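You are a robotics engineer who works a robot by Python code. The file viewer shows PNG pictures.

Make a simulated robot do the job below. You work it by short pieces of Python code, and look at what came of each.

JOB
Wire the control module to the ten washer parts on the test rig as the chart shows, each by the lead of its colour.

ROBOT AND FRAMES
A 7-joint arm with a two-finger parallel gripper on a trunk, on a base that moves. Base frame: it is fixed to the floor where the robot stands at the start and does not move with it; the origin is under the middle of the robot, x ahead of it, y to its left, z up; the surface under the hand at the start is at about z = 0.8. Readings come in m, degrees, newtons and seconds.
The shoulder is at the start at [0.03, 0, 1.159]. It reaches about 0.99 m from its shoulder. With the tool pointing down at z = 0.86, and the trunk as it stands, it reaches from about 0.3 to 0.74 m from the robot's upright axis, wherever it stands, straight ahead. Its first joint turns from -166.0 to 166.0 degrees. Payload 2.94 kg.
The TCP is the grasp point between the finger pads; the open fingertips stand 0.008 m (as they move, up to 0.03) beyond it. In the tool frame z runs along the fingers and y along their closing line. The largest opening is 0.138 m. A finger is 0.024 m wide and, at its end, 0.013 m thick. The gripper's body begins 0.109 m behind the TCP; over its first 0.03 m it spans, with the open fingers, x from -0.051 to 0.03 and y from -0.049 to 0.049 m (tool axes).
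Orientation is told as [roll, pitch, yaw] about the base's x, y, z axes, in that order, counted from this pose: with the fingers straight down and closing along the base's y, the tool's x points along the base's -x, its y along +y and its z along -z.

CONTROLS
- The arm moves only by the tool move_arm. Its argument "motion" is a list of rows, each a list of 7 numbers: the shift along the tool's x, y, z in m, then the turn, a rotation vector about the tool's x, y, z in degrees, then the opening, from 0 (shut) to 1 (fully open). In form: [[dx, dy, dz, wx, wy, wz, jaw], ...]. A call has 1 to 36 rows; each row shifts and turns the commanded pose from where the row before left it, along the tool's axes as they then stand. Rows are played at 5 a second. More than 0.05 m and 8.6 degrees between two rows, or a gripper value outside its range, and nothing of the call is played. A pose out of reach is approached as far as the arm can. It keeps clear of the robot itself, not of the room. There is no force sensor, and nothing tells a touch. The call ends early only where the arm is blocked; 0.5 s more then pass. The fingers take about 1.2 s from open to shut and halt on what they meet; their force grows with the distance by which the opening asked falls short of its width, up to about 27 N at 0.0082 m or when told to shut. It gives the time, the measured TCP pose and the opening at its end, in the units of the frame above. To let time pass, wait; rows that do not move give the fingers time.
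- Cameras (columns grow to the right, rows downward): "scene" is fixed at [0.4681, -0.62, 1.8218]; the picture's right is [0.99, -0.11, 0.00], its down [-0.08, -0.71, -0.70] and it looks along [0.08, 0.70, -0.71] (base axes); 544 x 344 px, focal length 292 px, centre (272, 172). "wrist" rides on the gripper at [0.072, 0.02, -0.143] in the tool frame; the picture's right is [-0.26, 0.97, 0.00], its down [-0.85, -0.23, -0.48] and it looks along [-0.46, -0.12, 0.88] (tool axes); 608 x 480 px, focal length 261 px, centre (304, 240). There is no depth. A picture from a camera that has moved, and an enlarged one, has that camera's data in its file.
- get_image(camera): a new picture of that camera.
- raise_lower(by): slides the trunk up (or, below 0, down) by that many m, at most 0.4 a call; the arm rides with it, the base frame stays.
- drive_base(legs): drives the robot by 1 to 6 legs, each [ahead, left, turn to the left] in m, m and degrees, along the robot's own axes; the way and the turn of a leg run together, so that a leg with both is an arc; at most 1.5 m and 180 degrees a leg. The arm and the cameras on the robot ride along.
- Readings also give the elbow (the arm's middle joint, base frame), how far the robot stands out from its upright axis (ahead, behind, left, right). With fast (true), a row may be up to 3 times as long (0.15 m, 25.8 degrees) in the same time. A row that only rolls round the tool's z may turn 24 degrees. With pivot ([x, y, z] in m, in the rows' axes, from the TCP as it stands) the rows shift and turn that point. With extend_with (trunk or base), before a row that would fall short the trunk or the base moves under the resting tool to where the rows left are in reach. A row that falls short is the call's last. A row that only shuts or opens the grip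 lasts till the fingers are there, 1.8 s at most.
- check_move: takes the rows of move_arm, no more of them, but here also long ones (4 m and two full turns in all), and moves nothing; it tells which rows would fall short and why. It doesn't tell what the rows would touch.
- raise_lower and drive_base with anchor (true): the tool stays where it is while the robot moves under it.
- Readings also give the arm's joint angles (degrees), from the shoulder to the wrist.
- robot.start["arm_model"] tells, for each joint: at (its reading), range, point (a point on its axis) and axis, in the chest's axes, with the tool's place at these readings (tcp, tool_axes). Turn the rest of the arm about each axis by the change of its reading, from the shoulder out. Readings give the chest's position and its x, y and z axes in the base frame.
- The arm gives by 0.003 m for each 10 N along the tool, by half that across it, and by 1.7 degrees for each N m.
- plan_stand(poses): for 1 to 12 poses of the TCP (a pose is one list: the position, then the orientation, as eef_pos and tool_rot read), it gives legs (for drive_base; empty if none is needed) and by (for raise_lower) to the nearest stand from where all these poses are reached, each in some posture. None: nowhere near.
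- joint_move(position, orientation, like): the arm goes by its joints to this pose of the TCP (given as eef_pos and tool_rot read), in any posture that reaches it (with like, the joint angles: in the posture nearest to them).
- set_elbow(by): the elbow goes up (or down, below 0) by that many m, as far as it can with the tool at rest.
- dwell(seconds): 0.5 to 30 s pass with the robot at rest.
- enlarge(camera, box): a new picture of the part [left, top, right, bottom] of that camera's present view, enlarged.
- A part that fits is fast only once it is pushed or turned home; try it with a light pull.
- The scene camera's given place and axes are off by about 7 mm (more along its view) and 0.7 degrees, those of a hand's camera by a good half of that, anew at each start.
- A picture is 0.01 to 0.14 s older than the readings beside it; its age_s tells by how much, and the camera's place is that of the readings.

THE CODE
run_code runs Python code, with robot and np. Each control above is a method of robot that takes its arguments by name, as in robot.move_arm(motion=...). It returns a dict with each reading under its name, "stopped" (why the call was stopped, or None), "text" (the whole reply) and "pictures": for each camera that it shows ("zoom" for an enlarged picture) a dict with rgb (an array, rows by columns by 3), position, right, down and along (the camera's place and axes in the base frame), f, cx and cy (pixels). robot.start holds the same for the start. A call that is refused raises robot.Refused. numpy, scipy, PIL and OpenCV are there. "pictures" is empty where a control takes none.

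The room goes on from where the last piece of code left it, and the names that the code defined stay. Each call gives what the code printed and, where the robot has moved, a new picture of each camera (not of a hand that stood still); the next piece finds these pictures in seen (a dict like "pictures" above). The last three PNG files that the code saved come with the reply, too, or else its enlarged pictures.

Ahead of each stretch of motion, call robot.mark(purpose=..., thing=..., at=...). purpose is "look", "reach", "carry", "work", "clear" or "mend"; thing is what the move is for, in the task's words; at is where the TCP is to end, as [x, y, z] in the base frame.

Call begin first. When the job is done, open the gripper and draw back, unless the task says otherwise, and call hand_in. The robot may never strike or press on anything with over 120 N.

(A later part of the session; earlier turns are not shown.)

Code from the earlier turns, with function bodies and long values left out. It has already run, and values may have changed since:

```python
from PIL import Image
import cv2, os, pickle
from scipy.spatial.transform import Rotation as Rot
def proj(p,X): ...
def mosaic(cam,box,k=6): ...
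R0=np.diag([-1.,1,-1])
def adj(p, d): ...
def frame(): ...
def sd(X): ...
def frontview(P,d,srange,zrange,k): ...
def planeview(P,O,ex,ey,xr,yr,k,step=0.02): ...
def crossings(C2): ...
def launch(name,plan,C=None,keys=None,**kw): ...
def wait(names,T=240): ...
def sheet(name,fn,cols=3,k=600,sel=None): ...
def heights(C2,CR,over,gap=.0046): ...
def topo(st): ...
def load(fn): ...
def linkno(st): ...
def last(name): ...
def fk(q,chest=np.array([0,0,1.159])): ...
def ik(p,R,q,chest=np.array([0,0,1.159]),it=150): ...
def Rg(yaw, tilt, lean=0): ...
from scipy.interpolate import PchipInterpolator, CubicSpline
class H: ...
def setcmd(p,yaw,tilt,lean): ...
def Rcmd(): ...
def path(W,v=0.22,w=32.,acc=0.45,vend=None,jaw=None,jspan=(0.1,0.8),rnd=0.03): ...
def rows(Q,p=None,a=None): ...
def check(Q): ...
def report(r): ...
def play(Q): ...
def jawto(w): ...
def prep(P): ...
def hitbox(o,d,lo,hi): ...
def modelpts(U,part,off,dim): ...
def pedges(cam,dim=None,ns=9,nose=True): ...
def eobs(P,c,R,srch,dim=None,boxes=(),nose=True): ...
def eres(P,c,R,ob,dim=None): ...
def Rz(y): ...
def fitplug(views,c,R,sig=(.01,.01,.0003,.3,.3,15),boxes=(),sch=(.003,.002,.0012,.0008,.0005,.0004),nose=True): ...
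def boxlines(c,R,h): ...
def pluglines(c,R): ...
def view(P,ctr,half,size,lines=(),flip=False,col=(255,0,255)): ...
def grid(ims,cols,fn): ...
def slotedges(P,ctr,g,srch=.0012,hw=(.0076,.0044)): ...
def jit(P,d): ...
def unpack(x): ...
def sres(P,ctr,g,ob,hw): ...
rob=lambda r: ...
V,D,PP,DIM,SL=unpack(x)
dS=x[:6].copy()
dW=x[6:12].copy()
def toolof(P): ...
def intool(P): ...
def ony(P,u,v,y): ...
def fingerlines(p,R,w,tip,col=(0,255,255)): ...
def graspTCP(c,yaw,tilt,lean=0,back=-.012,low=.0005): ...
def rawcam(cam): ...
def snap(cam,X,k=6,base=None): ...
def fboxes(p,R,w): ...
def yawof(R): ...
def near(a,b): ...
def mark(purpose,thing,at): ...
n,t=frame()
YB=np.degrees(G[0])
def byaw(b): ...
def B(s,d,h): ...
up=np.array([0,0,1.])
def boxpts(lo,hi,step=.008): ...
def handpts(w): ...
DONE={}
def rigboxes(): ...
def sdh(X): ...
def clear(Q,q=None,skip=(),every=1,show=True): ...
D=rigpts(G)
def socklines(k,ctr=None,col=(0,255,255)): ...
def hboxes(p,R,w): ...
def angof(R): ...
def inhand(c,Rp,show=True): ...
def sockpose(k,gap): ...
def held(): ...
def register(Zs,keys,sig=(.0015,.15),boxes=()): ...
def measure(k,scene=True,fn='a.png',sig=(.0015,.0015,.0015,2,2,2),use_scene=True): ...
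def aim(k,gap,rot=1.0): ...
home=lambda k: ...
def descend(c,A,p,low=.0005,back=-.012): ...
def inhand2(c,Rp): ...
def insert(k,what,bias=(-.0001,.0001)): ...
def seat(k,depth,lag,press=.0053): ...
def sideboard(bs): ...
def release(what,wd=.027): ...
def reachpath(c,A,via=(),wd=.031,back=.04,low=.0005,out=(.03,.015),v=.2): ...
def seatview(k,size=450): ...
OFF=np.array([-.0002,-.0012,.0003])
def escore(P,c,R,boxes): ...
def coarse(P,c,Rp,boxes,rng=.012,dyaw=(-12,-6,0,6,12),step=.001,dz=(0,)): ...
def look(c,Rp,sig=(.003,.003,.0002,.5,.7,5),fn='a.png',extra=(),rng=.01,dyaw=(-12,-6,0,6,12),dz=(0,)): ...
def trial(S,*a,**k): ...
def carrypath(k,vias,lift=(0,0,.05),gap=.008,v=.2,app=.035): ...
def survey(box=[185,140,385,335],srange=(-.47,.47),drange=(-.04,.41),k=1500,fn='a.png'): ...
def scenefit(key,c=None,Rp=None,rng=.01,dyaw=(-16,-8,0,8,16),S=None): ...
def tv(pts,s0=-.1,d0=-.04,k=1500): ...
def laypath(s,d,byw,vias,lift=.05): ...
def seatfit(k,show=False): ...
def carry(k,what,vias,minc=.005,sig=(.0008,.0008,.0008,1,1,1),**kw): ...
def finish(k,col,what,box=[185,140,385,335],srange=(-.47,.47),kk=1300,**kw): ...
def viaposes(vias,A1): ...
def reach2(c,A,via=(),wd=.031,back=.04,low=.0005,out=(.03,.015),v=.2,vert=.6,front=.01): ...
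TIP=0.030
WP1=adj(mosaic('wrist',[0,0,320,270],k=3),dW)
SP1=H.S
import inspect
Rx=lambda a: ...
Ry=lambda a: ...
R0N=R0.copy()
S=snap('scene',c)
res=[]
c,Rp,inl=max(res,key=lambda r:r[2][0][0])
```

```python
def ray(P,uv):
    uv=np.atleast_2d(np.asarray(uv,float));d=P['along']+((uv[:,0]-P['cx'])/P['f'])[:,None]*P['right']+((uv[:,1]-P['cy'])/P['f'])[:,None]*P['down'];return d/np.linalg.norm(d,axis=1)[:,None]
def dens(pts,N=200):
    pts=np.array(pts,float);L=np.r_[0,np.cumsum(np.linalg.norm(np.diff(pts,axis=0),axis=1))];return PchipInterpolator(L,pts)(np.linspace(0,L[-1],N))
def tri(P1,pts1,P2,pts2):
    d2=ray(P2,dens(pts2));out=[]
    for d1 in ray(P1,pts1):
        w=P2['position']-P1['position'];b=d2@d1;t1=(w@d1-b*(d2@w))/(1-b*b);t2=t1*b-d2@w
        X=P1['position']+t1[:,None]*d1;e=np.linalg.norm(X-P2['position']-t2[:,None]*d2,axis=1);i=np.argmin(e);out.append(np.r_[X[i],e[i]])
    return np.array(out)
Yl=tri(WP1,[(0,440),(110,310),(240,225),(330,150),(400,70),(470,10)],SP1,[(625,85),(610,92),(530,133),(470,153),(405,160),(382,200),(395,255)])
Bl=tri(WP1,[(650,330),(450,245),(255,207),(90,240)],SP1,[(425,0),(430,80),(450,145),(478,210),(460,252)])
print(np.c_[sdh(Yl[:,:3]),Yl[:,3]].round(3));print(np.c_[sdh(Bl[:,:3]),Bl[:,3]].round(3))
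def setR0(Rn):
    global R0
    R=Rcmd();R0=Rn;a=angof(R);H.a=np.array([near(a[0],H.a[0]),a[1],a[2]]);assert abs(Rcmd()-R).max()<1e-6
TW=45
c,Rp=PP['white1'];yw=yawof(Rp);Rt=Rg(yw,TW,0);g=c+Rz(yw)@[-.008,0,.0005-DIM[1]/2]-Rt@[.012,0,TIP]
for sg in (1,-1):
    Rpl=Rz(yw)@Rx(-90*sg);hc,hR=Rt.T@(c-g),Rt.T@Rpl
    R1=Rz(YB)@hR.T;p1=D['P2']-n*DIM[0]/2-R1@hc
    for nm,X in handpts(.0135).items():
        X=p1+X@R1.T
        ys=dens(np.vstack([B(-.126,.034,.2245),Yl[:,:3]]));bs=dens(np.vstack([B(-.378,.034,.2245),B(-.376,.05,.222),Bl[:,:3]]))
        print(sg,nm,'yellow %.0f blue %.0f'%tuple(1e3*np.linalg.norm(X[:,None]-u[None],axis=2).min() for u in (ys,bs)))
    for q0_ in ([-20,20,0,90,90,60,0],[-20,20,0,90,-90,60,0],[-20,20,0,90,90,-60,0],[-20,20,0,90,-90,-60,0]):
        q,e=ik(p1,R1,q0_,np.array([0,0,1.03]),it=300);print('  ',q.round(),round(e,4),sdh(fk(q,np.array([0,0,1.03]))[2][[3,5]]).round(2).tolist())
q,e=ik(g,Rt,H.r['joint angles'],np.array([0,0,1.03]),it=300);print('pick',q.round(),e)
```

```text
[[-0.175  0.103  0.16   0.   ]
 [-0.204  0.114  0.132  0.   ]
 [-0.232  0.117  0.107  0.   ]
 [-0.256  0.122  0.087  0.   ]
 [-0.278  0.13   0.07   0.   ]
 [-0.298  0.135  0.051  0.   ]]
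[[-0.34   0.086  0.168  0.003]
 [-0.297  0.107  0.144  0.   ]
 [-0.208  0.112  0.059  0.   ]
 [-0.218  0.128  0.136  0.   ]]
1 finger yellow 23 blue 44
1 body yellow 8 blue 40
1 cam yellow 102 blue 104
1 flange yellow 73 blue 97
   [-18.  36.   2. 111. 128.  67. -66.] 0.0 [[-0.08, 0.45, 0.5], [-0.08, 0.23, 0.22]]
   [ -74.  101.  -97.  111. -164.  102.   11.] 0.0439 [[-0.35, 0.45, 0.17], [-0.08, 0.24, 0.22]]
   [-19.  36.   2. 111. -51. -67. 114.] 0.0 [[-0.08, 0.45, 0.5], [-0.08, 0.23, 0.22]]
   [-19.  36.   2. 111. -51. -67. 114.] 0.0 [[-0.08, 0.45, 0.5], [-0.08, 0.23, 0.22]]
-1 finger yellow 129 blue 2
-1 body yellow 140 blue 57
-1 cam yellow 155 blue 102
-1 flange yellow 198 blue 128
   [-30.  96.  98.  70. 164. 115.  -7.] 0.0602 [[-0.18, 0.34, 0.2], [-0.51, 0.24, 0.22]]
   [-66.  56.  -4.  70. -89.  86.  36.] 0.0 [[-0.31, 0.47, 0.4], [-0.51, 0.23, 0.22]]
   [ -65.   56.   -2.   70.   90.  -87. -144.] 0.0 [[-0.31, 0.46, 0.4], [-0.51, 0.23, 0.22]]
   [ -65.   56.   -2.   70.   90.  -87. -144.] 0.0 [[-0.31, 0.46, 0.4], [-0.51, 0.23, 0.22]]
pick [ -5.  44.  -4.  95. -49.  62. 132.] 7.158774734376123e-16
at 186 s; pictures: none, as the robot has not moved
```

```python
TW=50;LOWW=.001-(DIM[1]-DIM[2])/2;BACKW=-.007
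c,Rp=PP['white1'];yw=yawof(Rp);A=(yw,TW,0)
def reach3(c,A,via=(),wd=.031,back=.04,low=.0005,bk=-.012,out=(.03,.015),v=.2,vert=.6,front=.01,jspan=(.25,.7)):
    g=graspTCP(c,*A,low=low,back=bk)-OFF;Rr=Rg(*A);u=-Rr[:,2]*(1-vert)+up*vert;u/=np.linalg.norm(u);pre=g+back*u
    W=([(H.p-out[0]*Rcmd()[:,2]-out[1]*n,H.a)] if out else [])+list(via)+[(pre+.035*u-front*n,A),(pre,A)]
    return path(W,v=v,w=40,jaw=wd/.138,jspan=jspan,rnd=([.02] if out else [])+[.06]*len(via)+[.03]),g
Q,g=reach3(c,A,via=[(B(.26,.2,.2),(-35,38,0))],wd=.027,low=LOWW,bk=BACKW,v=.22,vert=.5,front=0)
best,qs=clear(Q[1:]);print(qs[::3].round())
sav=(H.p.copy(),H.a.copy(),H.jaw,H.hc,H.hR)
Rt=Rg(*A);H.p,H.a,H.jaw=g,np.array(A,float),0.;H.hc,H.hR=Rt.T@(c-g-OFF),Rt.T@Rp
R0W=Rx(90)@Ry(-TW)@R0N
R0=R0W;H.a=np.array([yw,0,-90.]);print(abs(Rcmd()-Rt).max())
def whitepath():
    p1,A1=sockpose('P2',.008);W=[(H.p+.05*up-.01*t,H.a)]
    for s,d,h,a in ((.15,.27,.24,(-60,-12,-90)),(-.06,.22,.32,(-5,-12,-80)),(-.24,.13,.28,(18,-3,-30))):
        W.append((B(s,d,h)-Rg(*a)@H.hc,a))
    W+=[(p1-.035*n+.004*up,A1),(p1,A1)]
    return path(W,v=.2,w=36,vend=(.012,.045),rnd=[.03,.08,.08,.08,.025]),p1
Q2,p1=whitepath();best,qs2=clear(Q2,q=qs[-1,:7],skip=('P2',));print(qs2[::2].round())
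R0=R0N;H.p,H.a,H.jaw,H.hc,H.hR=sav
```

```text
clear: finger:19(bootP9,0) body:83(parts,0) table:81(cam,17) cam:127(bootP6,15) flange:111(bootP6,15) wrist:76(bootP6,16) forearm:76(bootP6,16) | n 18 q_end [ -9.  43.  -4.  93. -50.  69. 133.   0.] maxerr 0.0 q7 -41.0 133.0
[[ 19.  42.   4.  49.  17.  64. -41.   0.]
 [ 12.  25.  -3.  82.  12.  40. -19.   0.]
 [  1.  18.  -9. 100. -16.  28.  28.   0.]
 [ -6.  19.  -8. 107. -50.  36.  85.   0.]
 [ -8.  27.  -3. 103. -56.  54. 114.   0.]
 [-10.  39.  -4.  93. -50.  70. 130.   0.]]
0.0
clear: finger:35(labels,29) body:77(bootP4,29) table:54(cam,0) cam:136(bootP6,3) flange:128(bootP6,2) wrist:85(bootP6,0) forearm:85(bootP6,0) | n 30 q_end [-145.  -84.  -92.  118.   -7.  -22.    9.   21.] maxerr 23.4 q7 2.0 135.0
[[  -8.   45.   -4.   94.  -52.   66.  135.    0.]
 [  -9.   37.   -3.   97.  -51.   69.  131.    0.]
 [ -14.   26.   -1.  103.  -53.   70.  125.    0.]
 [ -18.   16.   -0.  106.  -53.   72.  118.    0.]
 [ -23.    7.    1.  110.  -54.   70.  112.    0.]
 [ -28.   -1.    2.  116.  -55.   64.  107.    0.]
 [ -33.   -8.    2.  119.  -54.   57.   99.    0.]
 [ -36.  -13.    0.  121.  -50.   48.   90.    0.]
 [ -37.  -16.   -2.  124.  -42.   33.   82.    0.]
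 [ -40.  -15.   -9.  128.  -25.   15.   69.    0.]
 [ -82.  -16.  -50.  130.   -1.    1.   44.    0.]
 [-118.  -29.  -82.  131.   -6.  -11.   41.    0.]
 [-134.  -54.  -91.  130.    2.  -21.   21.    0.]
 [-141.  -84.  -90.  126.    1.  -26.    2.    4.]
 [-144.  -84.  -92.  119.   -7.  -23.    8.   21.]]
at 186 s; pictures: none, as the robot has not moved
```

```python
SA=adj(mosaic('scene',[150,60,420,340]),dS);ksc=SA['rgb'].shape[1]/1500
Bl=tri(WP1,[(872,565),(845,495),(810,445),(735,385),(650,330),(550,280),(450,245),(255,207)],SA,np.array([(620,346),(600,353),(589,385),(589,450),(594,520),(606,580),(630,625),(636,655)])*ksc)
print(np.c_[sdh(Bl[:,:3]),Bl[:,3]].round(3))
bs=dens(np.vstack([B(-.378,.034,.2245),Bl[:,:3]]))
for TWx in (45,50,55):
  Rt=Rg(yw,TWx,0);gx=c+Rz(yw)@[-.007,0,.001-DIM[1]/2]-Rt@[.012,0,TIP]
  for sg in (1,-1):
    Rpl=Rz(yw)@Rx(-90*sg);hc,hR=Rt.T@(c-gx),Rt.T@Rpl
    R1=Rz(YB)@hR.T;p1=D['P2']-n*DIM[0]/2-R1@hc
    print(TWx,sg,[(nm,)+tuple(int(1e3*np.linalg.norm((p1+X@R1.T)[:,None]-u[None],axis=2).min()) for u in (ys,bs)) for nm,X in handpts(.0135).items()])
im=SA['rgb'].copy()
Rt=Rg(yw,TW,0);Rpl=Rz(yw)@Rx(90);hc,hR=Rt.T@(c-g-OFF),Rt.T@Rpl;R1=Rz(YB)@hR.T;p1=D['P2']-n*DIM[0]/2-R1@hc
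for nm,X in handpts(.0135).items():
    for u in proj(SA,p1+X@R1.T): cv2.circle(im,(int(u[0]),int(u[1])),1,(255,0,255),-1)
u=proj(SA,p1-.272*R1[:,2]);cv2.circle(im,(int(u[0]),int(u[1])),60,(0,255,255),2)
Image.fromarray(im[:1000,:1100]).save('a.png')
```

```text
[[-0.378  0.051  0.226  0.   ]
 [-0.377  0.063  0.217  0.   ]
 [-0.372  0.069  0.206  0.001]
 [-0.358  0.078  0.189  0.   ]
 [-0.34   0.087  0.171  0.   ]
 [-0.319  0.097  0.154  0.   ]
 [-0.296  0.106  0.141  0.   ]
 [-0.213  0.113  0.065  0.   ]]
45 1 [('finger', 22, 67), ('body', 7, 79), ('cam', 101, 135), ('flange', 72, 141)]
45 -1 [('finger', 130, 1), ('body', 140, 49), ('cam', 154, 99), ('flange', 197, 121)]
50 1 [('finger', 30, 62), ('body', 15, 76), ('cam', 110, 133), ('flange', 80, 139)]
50 -1 [('finger', 128, 2), ('body', 134, 52), ('cam', 150, 102), ('flange', 191, 123)]
55 1 [('finger', 38, 58), ('body', 24, 74), ('cam', 119, 131), ('flange', 87, 137)]
55 -1 [('finger', 123, 4), ('body', 129, 56), ('cam', 145, 103), ('flange', 186, 127)]
at 186 s; pictures: a.png
```

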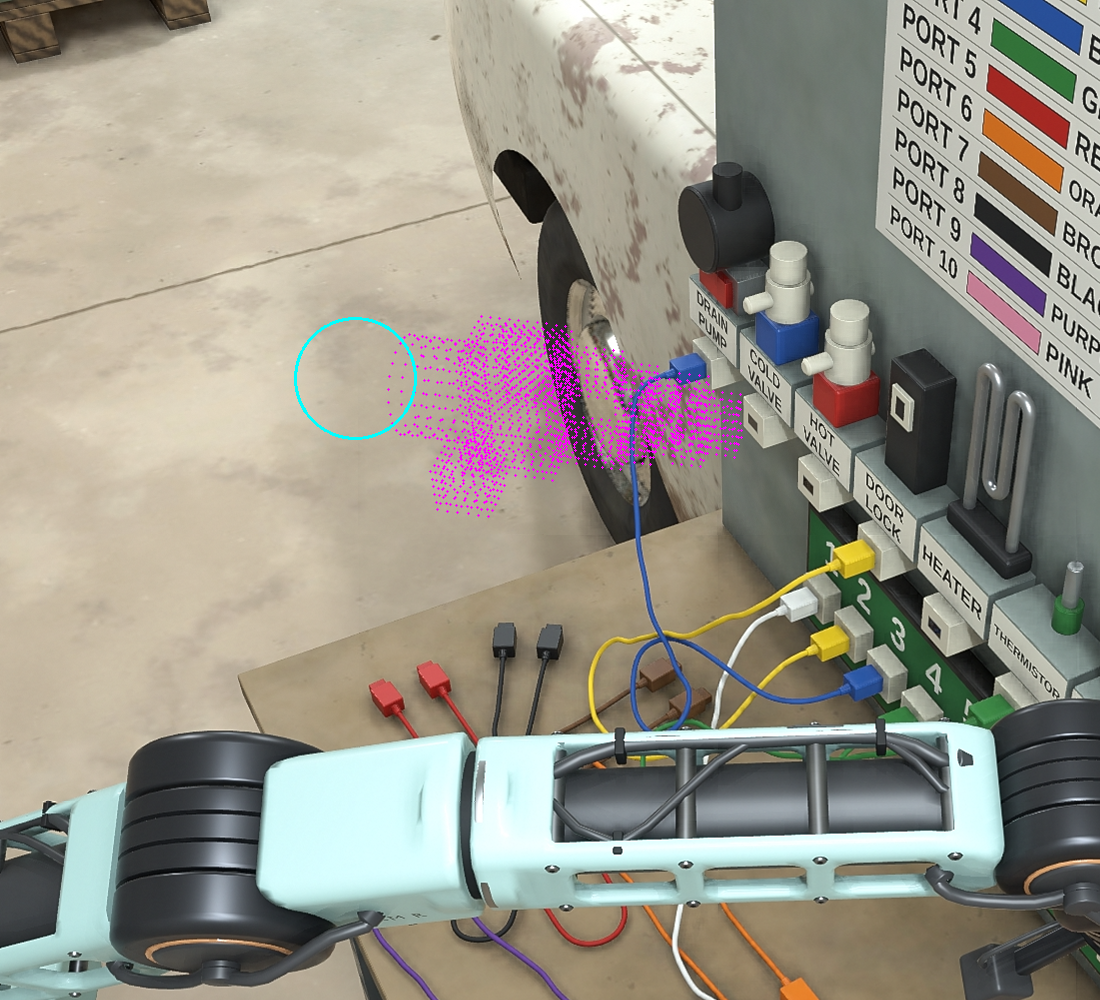

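```python
c,Rp=PP['white1'];Rp=Rz(yw)@Rx(90);PP['white1']=(c,Rp)
sav=(H.p.copy(),H.a.copy(),H.jaw,H.hc,H.hR)
Rt=Rg(*A);H.p,H.a,H.jaw=g,np.array(A,float),0.;H.hc,H.hR=Rt.T@(c-g-OFF),Rt.T@Rp
R0W=Rx(-90)@Ry(-TW)@R0N
R0=R0W;H.a=np.array([yw,0,90.]);print(abs(Rcmd()-Rt).max())
def whitepath():
    p1,A1=sockpose('P2',.008);W=[(H.p+.05*up-.01*t,H.a)]
    for s,d,h,a in ((.16,.26,.22,(-72,0,78)),(-.05,.21,.31,(-28,0,48)),(-.24,.14,.28,(10,0,14))):
        W.append((B(s,d,h)-Rg(*a)@H.hc,a))
    W+=[(p1-.035*n+.004*up,A1),(p1,A1)]
    return path(W,v=.2,w=36,vend=(.012,.045),rnd=[.03,.08,.08,.08,.025]),p1
Q2,p1=whitepath();best,qs2=clear(Q2,q=qs[-1,:7],skip=('P2',));print(qs2[::2].round())
R0=R0N;H.p,H.a,H.jaw,H.hc,H.hR=sav
R0=R0W;Rall=[(p,Rg(*a)) for p,a,j in Q2[2::3]+Q2[-1:]];R0=R0N
Rall=[(p,Rg(*a)) for p,a,j in Q[2::3]+Q[-1:]]+[(g,Rt)]+Rall
def checkR(L):
    p,R=H.p,Rcmd();out=[]
    for q,R2 in L: out.append([float(u) for u in np.r_[R.T@(q-p),Rot.from_matrix(R.T@R2).as_rotvec(degrees=True),0]]);p,R=q,R2
    return robot.check_move(motion=out)['text']
print(checkR(Rall))
```

```text
0.0
clear: finger:35(labels,26) body:83(bootP1,26) table:54(cam,0) cam:131(bootP6,3) flange:124(bootP6,2) wrist:85(bootP6,1) forearm:85(bootP6,1) | n 27 q_end [-67.  51.  -4.  81. -92.  83.  42.   0.] maxerr 0.0 q7 42.0 135.0
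[[ -8.  45.  -4.  94. -52.  66. 135.   0.]
 [ -9.  38.  -3.  96. -51.  70. 129.   0.]
 [-13.  29.  -1.  98. -51.  74. 118.   0.]
 [-19.  23.  -0.  98. -51.  79. 105.   0.]
 [-26.  20.   0.  97. -52.  83.  94.   0.]
 [-34.  19.   0.  97. -53.  87.  84.   0.]
 [-42.  19.   0.  95. -55.  90.  75.   0.]
 [-50.  20.  -0.  94. -59.  92.  66.   0.]
 [-57.  24.  -1.  93. -63.  92.  60.   0.]
 [-63.  28.  -2.  93. -69.  91.  54.   0.]
 [-68.  33.  -2.  93. -75.  90.  49.   0.]
 [-70.  41.  -3.  91. -84.  87.  46.   0.]
 [-69.  49.  -4.  84. -91.  84.  43.   0.]
 [-67.  51.  -4.  81. -92.  83.  42.   0.]]
every row is in reach
at 186 s; pictures: scene, wrist
```

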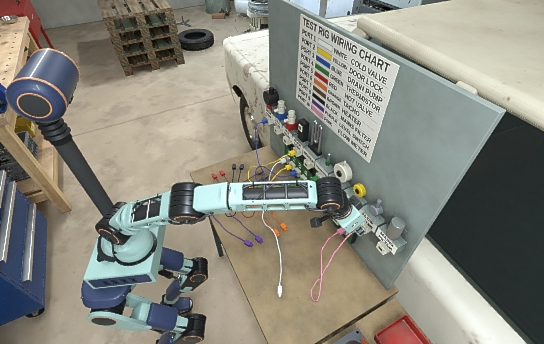

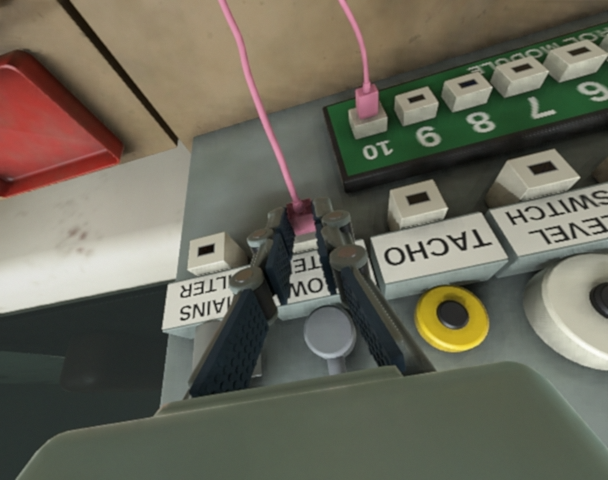

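```python
release('pink lead plug in FLOW METER')
c,Rp=PP['white1']
Q,g=reach3(c,A,via=[(B(.26,.2,.2),(-35,38,0))],wd=.027,low=LOWW,bk=BACKW,v=.22,vert=.5,front=0)
best,qs=clear(Q[1:])
mark('reach','white lead free plug',g);play(Q)
c,Rp,f=look(c,Rp,sig=(.0015,.0015,.0002,.5,3,.7),extra=[seatfit('P9')],rng=.005,dyaw=(-4,0,4))
```

```text
t 186.7 pos [ 0.7799 -0.118   1.0512] ang [21.2 31.2  0. ] off mm [-0.6  0.5  0.6] deg [-0.03 -0.18 -0.13] open 0.0267 q [26.4, 50.3, 30.9, 41.3, -7.8, 64.9, -30.8] chest 1.0303 
clear: finger:20(bootP9,0) body:83(parts,0) table:81(cam,17) cam:127(bootP6,15) flange:111(bootP6,15) wrist:76(bootP6,16) forearm:76(bootP6,16) | n 18 q_end [ -9.  43.  -4.  93. -50.  69. 133.   0.] maxerr 0.0 q7 -40.0 133.0
t 190.9 pos [ 0.5366 -0.1468  0.8673] ang [-97.3  50.    0. ] off mm [ 1.2 -1.1 -0.2] deg [-0.22 -0.16 -0.08] open 0.0273 q [-17.3, 43.9, -15.4, 93.2, -42.8, 64.6, 128.8] chest 1.0303 
P9 pink right 0.14 up 0.02 out 0.10 [(55, 64)]
plug moved [-1.1  0.1  0. ] h 8.9 [-97.6  -0.4  90.1] [(45, 62)]
at 191 s; pictures: scene, wrist, a.png
```

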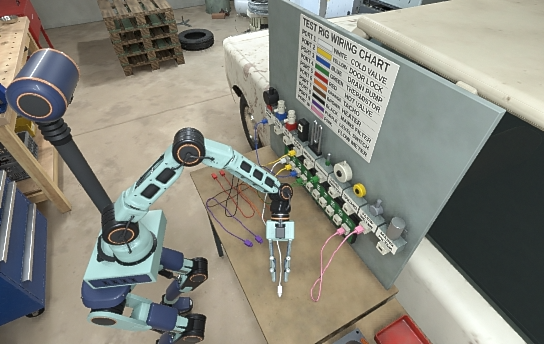

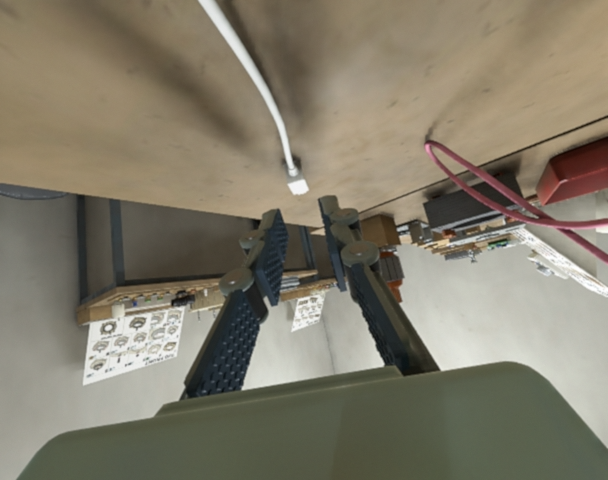

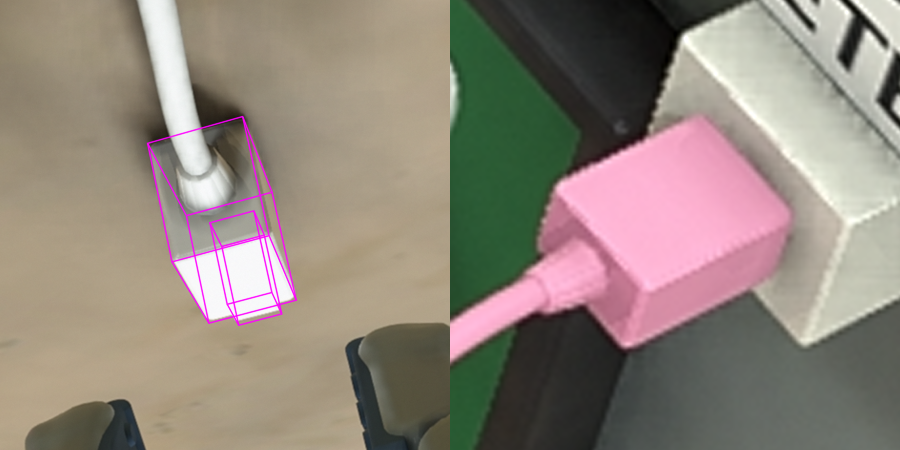

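```python
A=(yawof(Rp),TW,0)
descend(c,A,H.lp,low=LOWW,back=BACKW)
R0=R0W;H.a=np.array([A[0],0,90.]);assert abs(Rcmd()-Rz(A[0])@Ry(-TW)@R0N).max()<1e-9
Wz=snap('wrist',c);p,R=Wz['tool'];w=H.r['opening']
c1=c+(p-H.p-H.preoff);c1=c1-R[:,1]*(R[:,1]@(c1-p)-.0004)
c2,Rp2,inl=fitplug([Wz],c1,Rp,sig=(.0004,.0004,.0002,1.5,1.5,.6),boxes=hboxes(p,R,w),sch=(.0015,.001,.0008,.0005,.0004))
H.hc,H.hR=R.T@(c2-p),R.T@Rp2
print('in hand',(H.hc*1000).round(1),'prior',(R.T@(c1-p)*1e3).round(1),angof(H.hR.T).round(1),inl)
S=snap('scene',c2)
grid([view(Wz,c2,.02,450,pluglines(c2,Rp2)),view(S,c2,.03,450,pluglines(c2,Rp2))],2,'a.png')
Q2,p1=whitepath();best,qs2=clear(Q2,skip=('P2',))
```

```text
t 193.1 pos [ 0.5342 -0.1633  0.8309] ang [-97.6  50.    0. ] off mm [ 1.6  1.1 -0.9] deg [ 0.09 -0.08  0.03] open 0.0141 q [-16.4, 47.6, -16.2, 93.9, -43.6, 60.3, 130.9] chest 1.0303 
in hand [ 1.2 -0.2 30.3] prior [ 1.5  0.4 30.3] [-0.2  0.2 -0.4] [(26, 52)]
clear: finger:35(labels,26) body:82(bootP1,26) table:54(cam,0) cam:130(bootP6,3) flange:123(bootP6,2) wrist:84(bootP6,1) forearm:84(bootP6,1) | n 27 q_end [-67.  51.  -4.  81. -92.  83.  42.   0.] maxerr 0.0 q7 42.0 135.0
at 193 s; pictures: scene, wrist, a.png
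```

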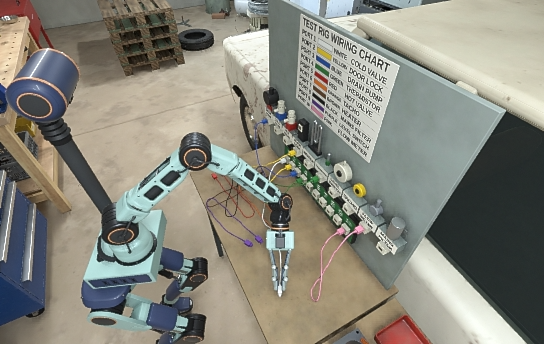

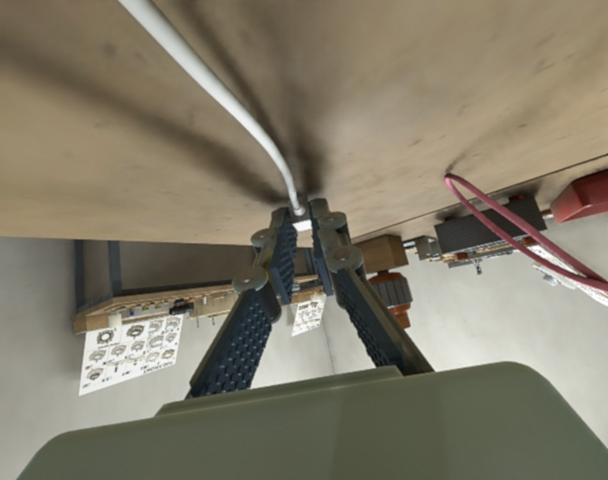

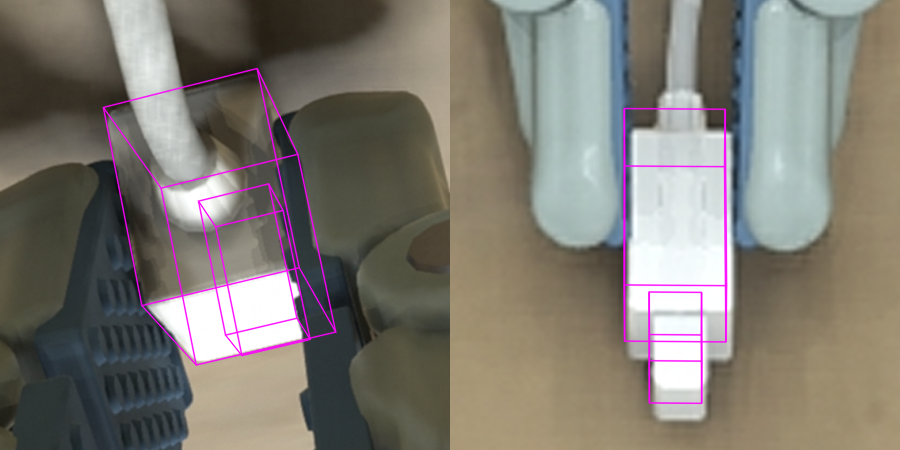

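```python
dv=c2-Wz['position'];dv/=np.linalg.norm(dv);H.hc=R.T@(c2+.002*dv-p)
Q2,p1=whitepath();best,qs2=clear(Q2,skip=('P2',))
mark('carry','white lead plug to COLD VALVE',p1);play(Q2)
e,ea=measure('P2',sig=(.001,.0012,.001,1,1,1))
```

```text
clear: finger:37(labels,26) body:84(bootP1,26) table:54(cam,0) cam:130(bootP6,3) flange:123(bootP6,2) wrist:84(bootP6,1) forearm:84(bootP6,1) | n 27 q_end [-67.  51.  -4.  81. -92.  84.  42.   0.] maxerr 0.0 q7 42.0 135.0
t 199.0 pos [0.5361 0.4403 1.0252] ang [21.   0.2 -0.4] off mm [1.6 1.1 1.5] deg [-64.58 -66.08  38.78] open 0.0144 q [-60.8, 51.3, 6.1, 80.0, -97.9, 88.9, 40.8] chest 1.0298 
wrist reg [ 0.79 -1.98 -0.29  0.    0.    0.02] {'P3': 24}
scene reg [-0. -0.  0.] {'P2': 9, 'P3': 14}
nose: right 0.80 up 1.70 gap 6.56 mm; yaw,pitch,roll [-0.5 -0.2  0.1] [(21, 51), (59, 78)] hand [ 0.5 -0.5 31.8] moved [ 0.  -0.1 -0.3] [ 0.   0.1 -0.4] off [ 1.7 -1.2  1.8]
at 199 s; pictures: scene, wrist, a.png
```

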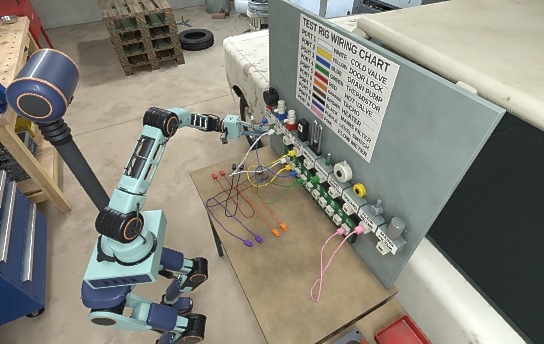

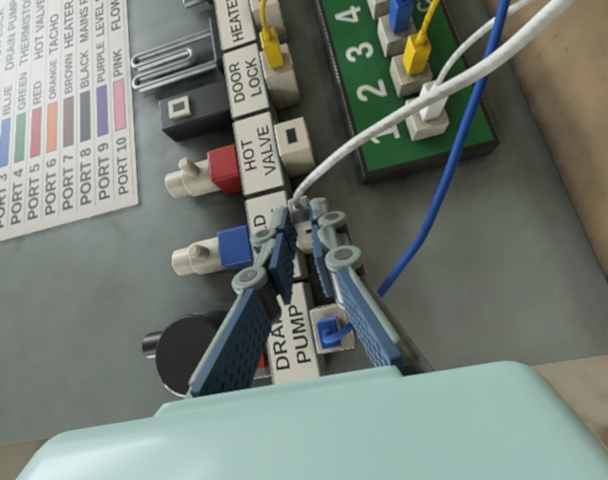

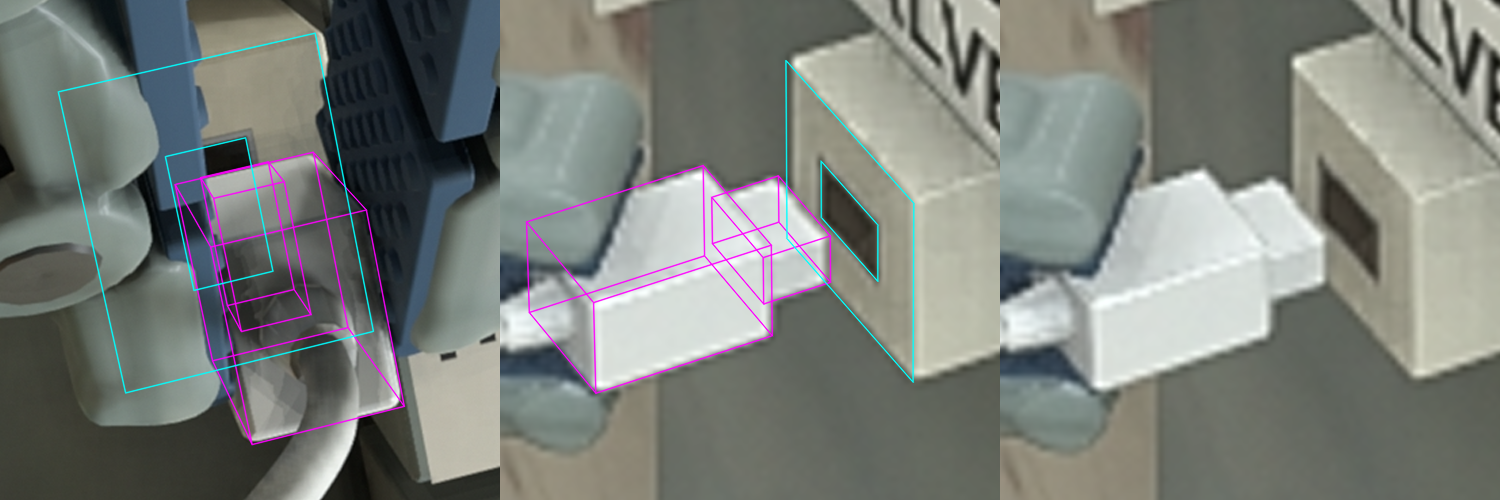

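```python
def enter(k,what,bias=(-.0003,.0002),scene=False):
    n,t=frame();off0=H.tool[0]-H.p;p0,A=aim(k,0,rot=.7);p0=p0+t*bias[0]+up*bias[1]
    gap=-(H.plug[0]+H.plug[1][:,0]*(DIM[0]/2+DIM[3])-D[k])@n
    mark('work',what,p0+.009*n)
    steps=[u for u in (-.008,-.005,-.003,-.001) if -u<gap-.0015]+[.001,.003,.0055]
    play([(p0+u*n,A,0) for u in steps])
    e,ea=measure(k,sig=(.0005,.0005,.0005,.8,.8,.8),scene=scene,fn='b.png');lag=(off0-(H.tool[0]-H.p))@n;print('  lag %.1f'%(lag*1e3))
    if e@n<.001: raise RuntimeError('did not enter')
    H.off0=off0;return e@n,lag
dep,lag=enter('P2','white lead plug into COLD VALVE',bias=(0,0),scene=True)
seat('P2',dep,lag,press=.0078);_=seatfit('P2')
```

```text
t 200.6 pos [0.547  0.4451 1.0236] ang [21.4  0.1 -0.4] off mm [-0.5  0.2  0.4] deg [-64.03 -66.51  38.8 ] open 0.0144 q [-60.5, 52.4, 5.8, 78.2, -98.3, 88.0, 40.1] chest 1.0285 
wrist reg [ 0.73 -2.06 -0.35  0.    0.    0.02] {'P3': 24}
scene reg [0.03 0.02 0.03] {'P3': 14}
nose: right 0.11 up 0.22 gap -2.81 mm; yaw,pitch,roll [-0.4 -0.5 -0. ] [(22, 52), (59, 78)] hand [ 0.7 -0.5 31.2] moved [ 0.2  0.  -0.6] [ 0.2 -0.2 -0.3] off [-0.2 -2.1  1.9]
  lag 2.1
t 202.4 pos [0.5499 0.4462 1.0236] ang [21.4  0.1 -0.4] off mm [2.4 1.3 0.3] deg [-63.96 -66.91  39.05] open 0.0142 q [-60.3, 52.7, 5.5, 77.6, -98.8, 87.3, 40.0] chest 1.0277 
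wrist reg [ 0.89 -1.41 -0.06 -0.    0.    0.02] {'P3': 24}
scene reg [0.02 0.02 0.03] {'P3': 14}
nose: right 0.34 up 0.40 gap -9.69 mm; yaw,pitch,roll [ 0.  -0.8 -0.2] [(23, 52)] hand [ 0.8 -0.5 31.3] moved [0. 0. 0.] [ 0.1 -0.2 -0.3] off [ 3.5 -1.2  1.8]
  pull lag -1.7
P2 None right -0.06 up 0.00 out 0.11 [(43, 59)]
at 202 s; pictures: scene, wrist, b.png, a.png
```

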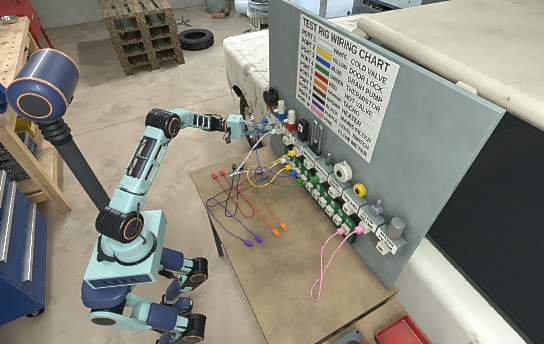

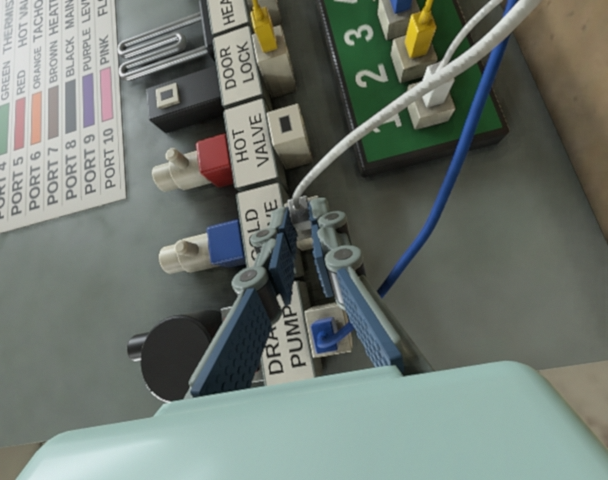

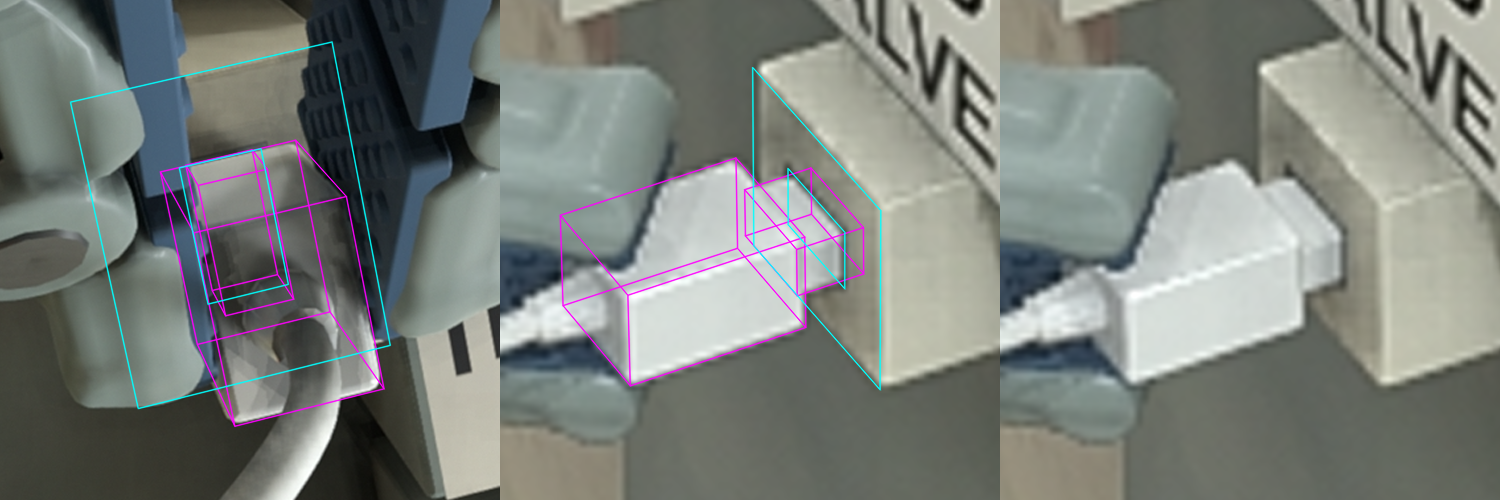

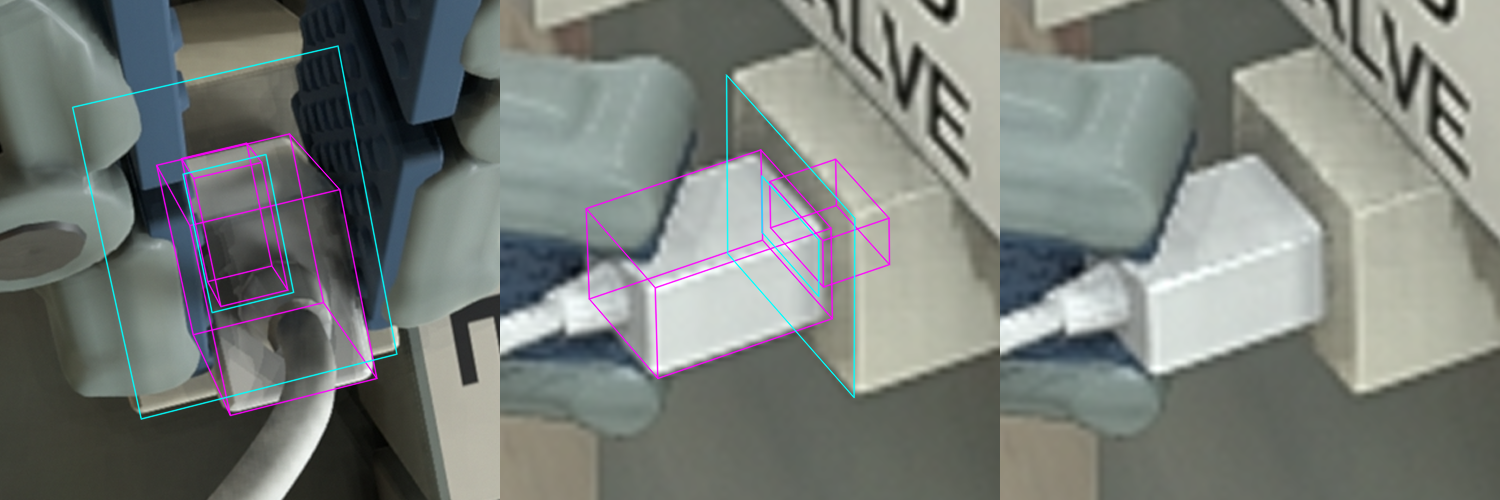

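```python
DONE['P2']='white'
im=survey(k=2400,srange=(-.47,.25))
SP2=adj(mosaic('scene',[190,130,350,270]),dS);print(SP2['rgb'].shape)
Image.fromarray(SP2['rgb']).resize((1600,1400),Image.LANCZOS).save('b.png')
ims=[scenefit(k) for k in ('orange1','orange2','purple1','purple2','brown1','brown2','black1','black2','red1','red2')];grid(ims,5,'c.png')
WP2=adj(mosaic('wrist',[300,0,608,330]),dW)
```

```text
(840, 960, 3)
orange1 sd [0.052 0.194] yaw 6 moved [-0.3 -0.1 -0. ] [(86, 101)]
orange2 sd [0.042 0.153] yaw 5 moved [-0.1 -0.3 -0. ] [(89, 101)]
purple1 sd [0.044 0.313] yaw 30 moved [ 0.1 -0.  -0. ] [(88, 100)]
purple2 sd [0.047 0.269] yaw 16 moved [ 0.  -0.1 -0. ] [(82, 101)]
brown1 sd [-0.297  0.106] yaw 114 moved [-7.6  7.1  0. ] [(39, 76)]
brown2 sd [-0.246  0.095] yaw 102 moved [ 0.1 -0.  -0. ] [(60, 78)]
black1 sd [-0.383  0.196] yaw 154 moved [0.1 0.1 0. ] [(73, 77)]
black2 sd [-0.363  0.164] yaw 145 moved [0.1 0.2 0. ] [(62, 77)]
red1 sd [-0.366  0.305] yaw 187 moved [-0.1  0.1  0. ] [(69, 76)]
red2 sd [-0.368  0.264] yaw 184 moved [-0.2  0.2  0. ] [(68, 75)]
at 202 s; pictures: a.png, b.png, c.png
```

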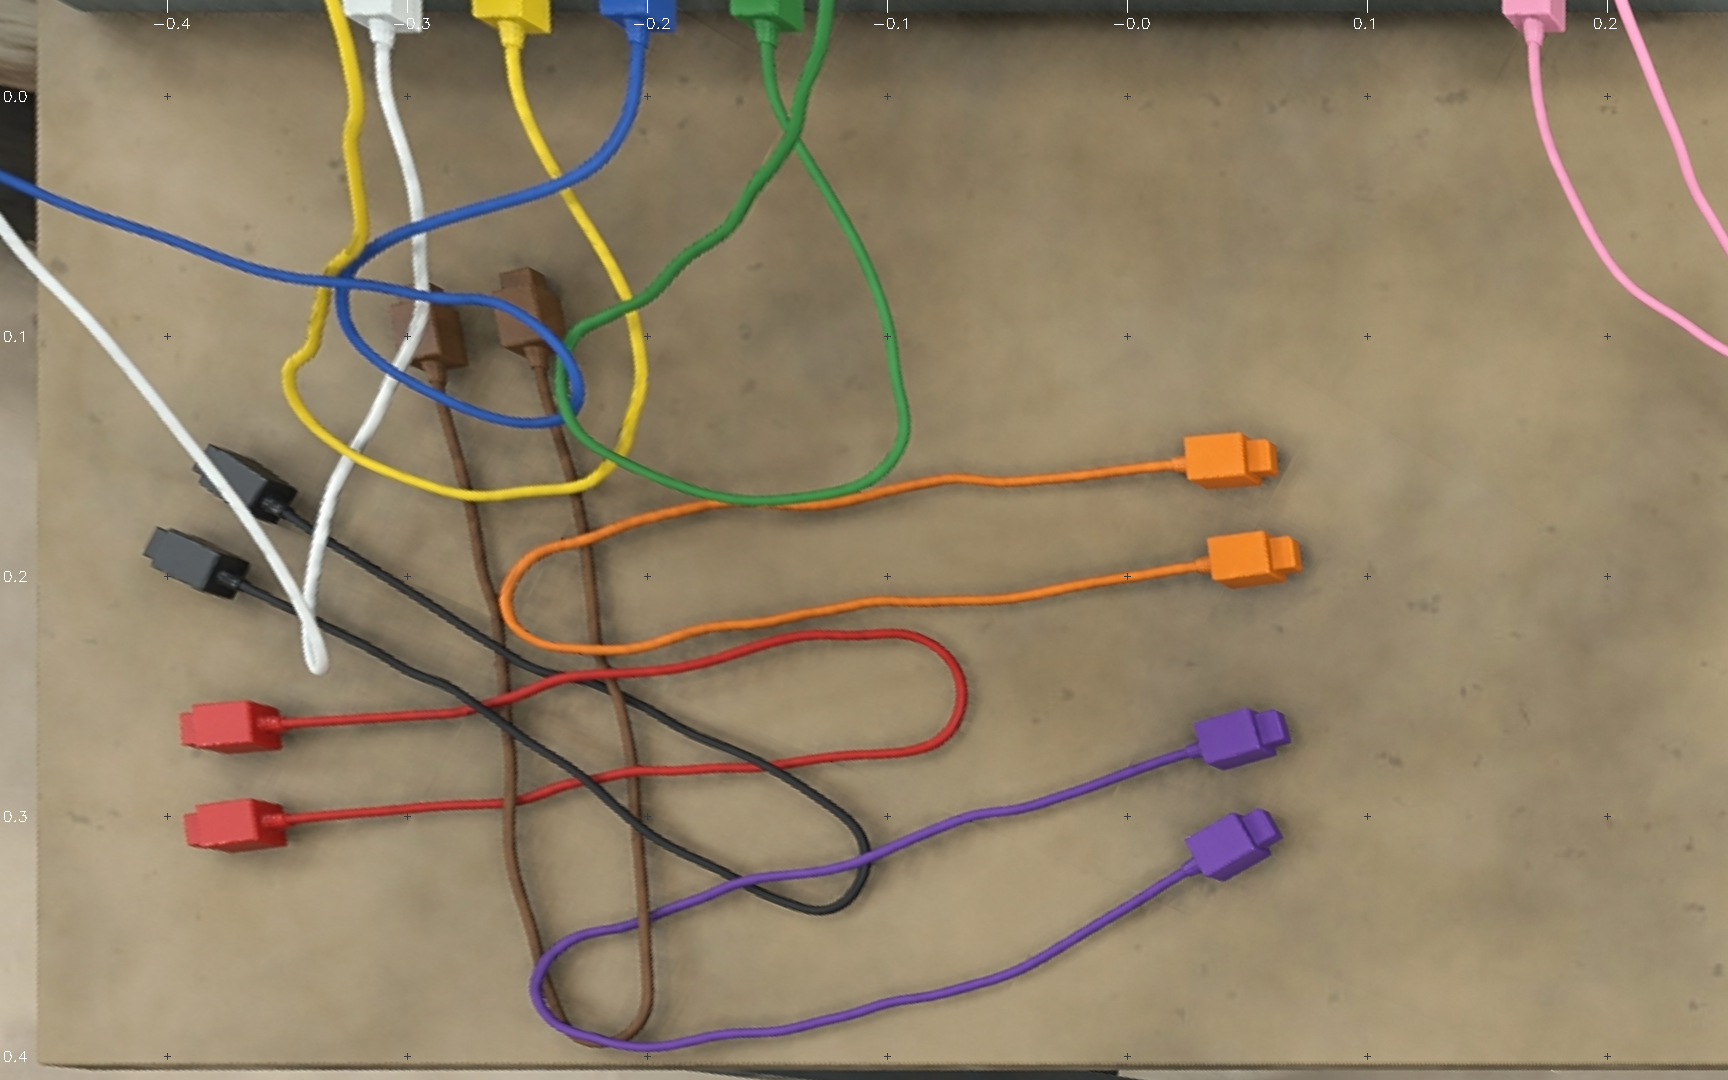

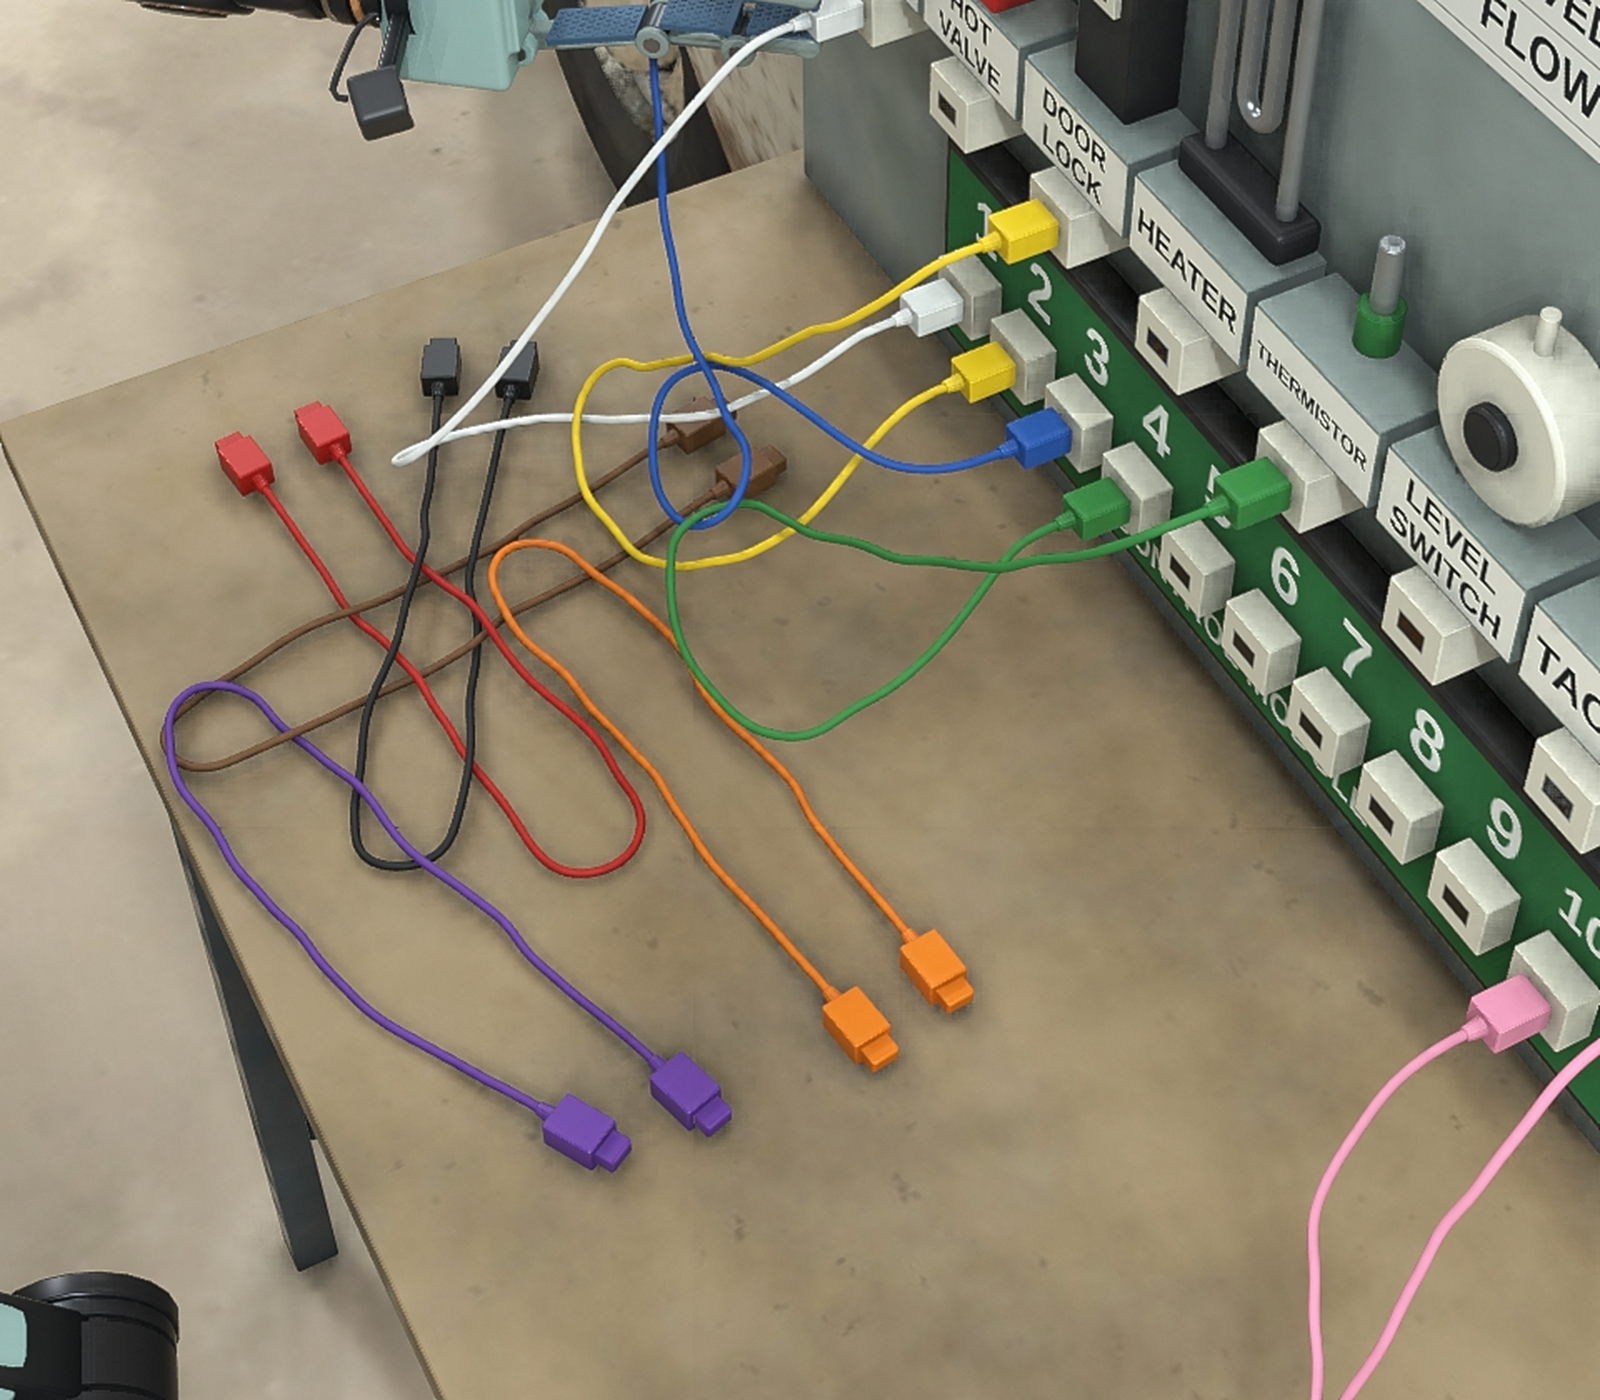

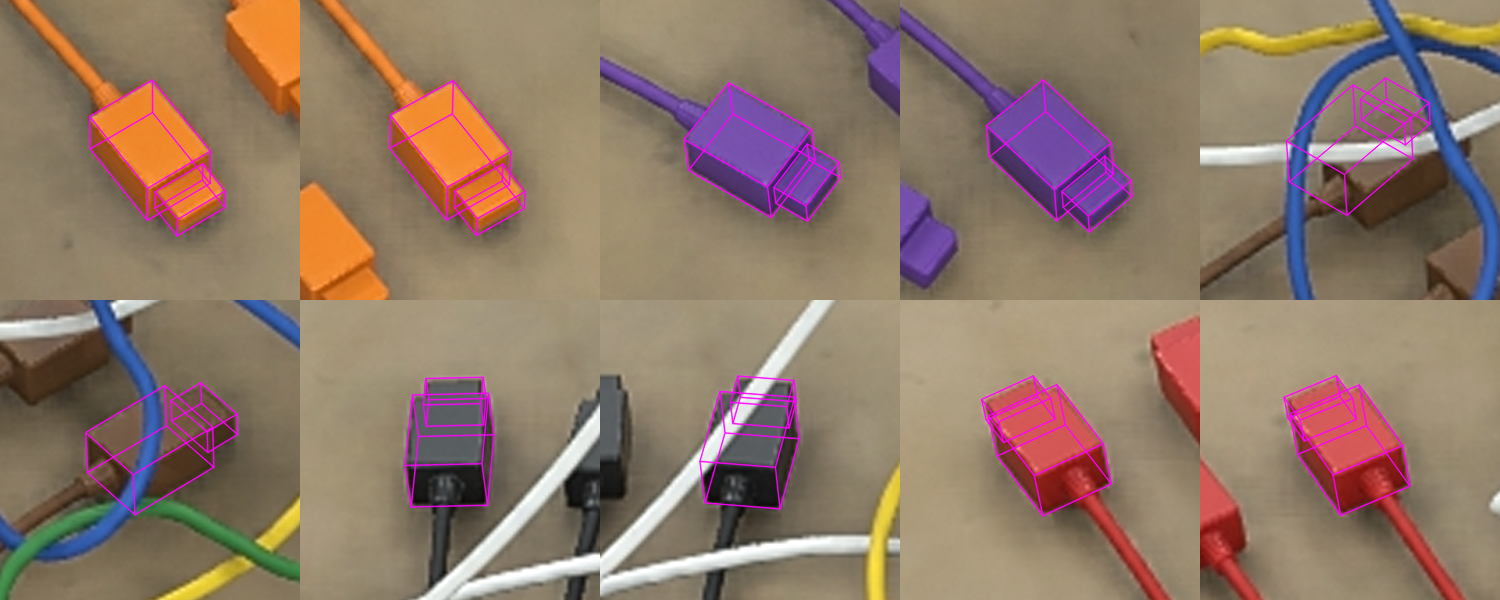

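```python
PP['brown1']=(B(-.288,.101,DIM[2]/2),Rz(byaw(100)))
print(WP2['rgb'].shape);Image.fromarray(WP2['rgb']).save('a.png')
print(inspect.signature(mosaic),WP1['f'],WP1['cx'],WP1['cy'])
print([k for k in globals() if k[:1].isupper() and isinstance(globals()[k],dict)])
```

```text
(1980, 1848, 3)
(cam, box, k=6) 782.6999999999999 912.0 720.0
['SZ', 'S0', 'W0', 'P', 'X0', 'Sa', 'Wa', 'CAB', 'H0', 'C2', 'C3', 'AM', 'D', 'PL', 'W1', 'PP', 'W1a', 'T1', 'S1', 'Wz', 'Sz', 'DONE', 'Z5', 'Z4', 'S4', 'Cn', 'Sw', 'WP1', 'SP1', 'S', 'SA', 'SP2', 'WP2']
at 202 s; pictures: a.png
```

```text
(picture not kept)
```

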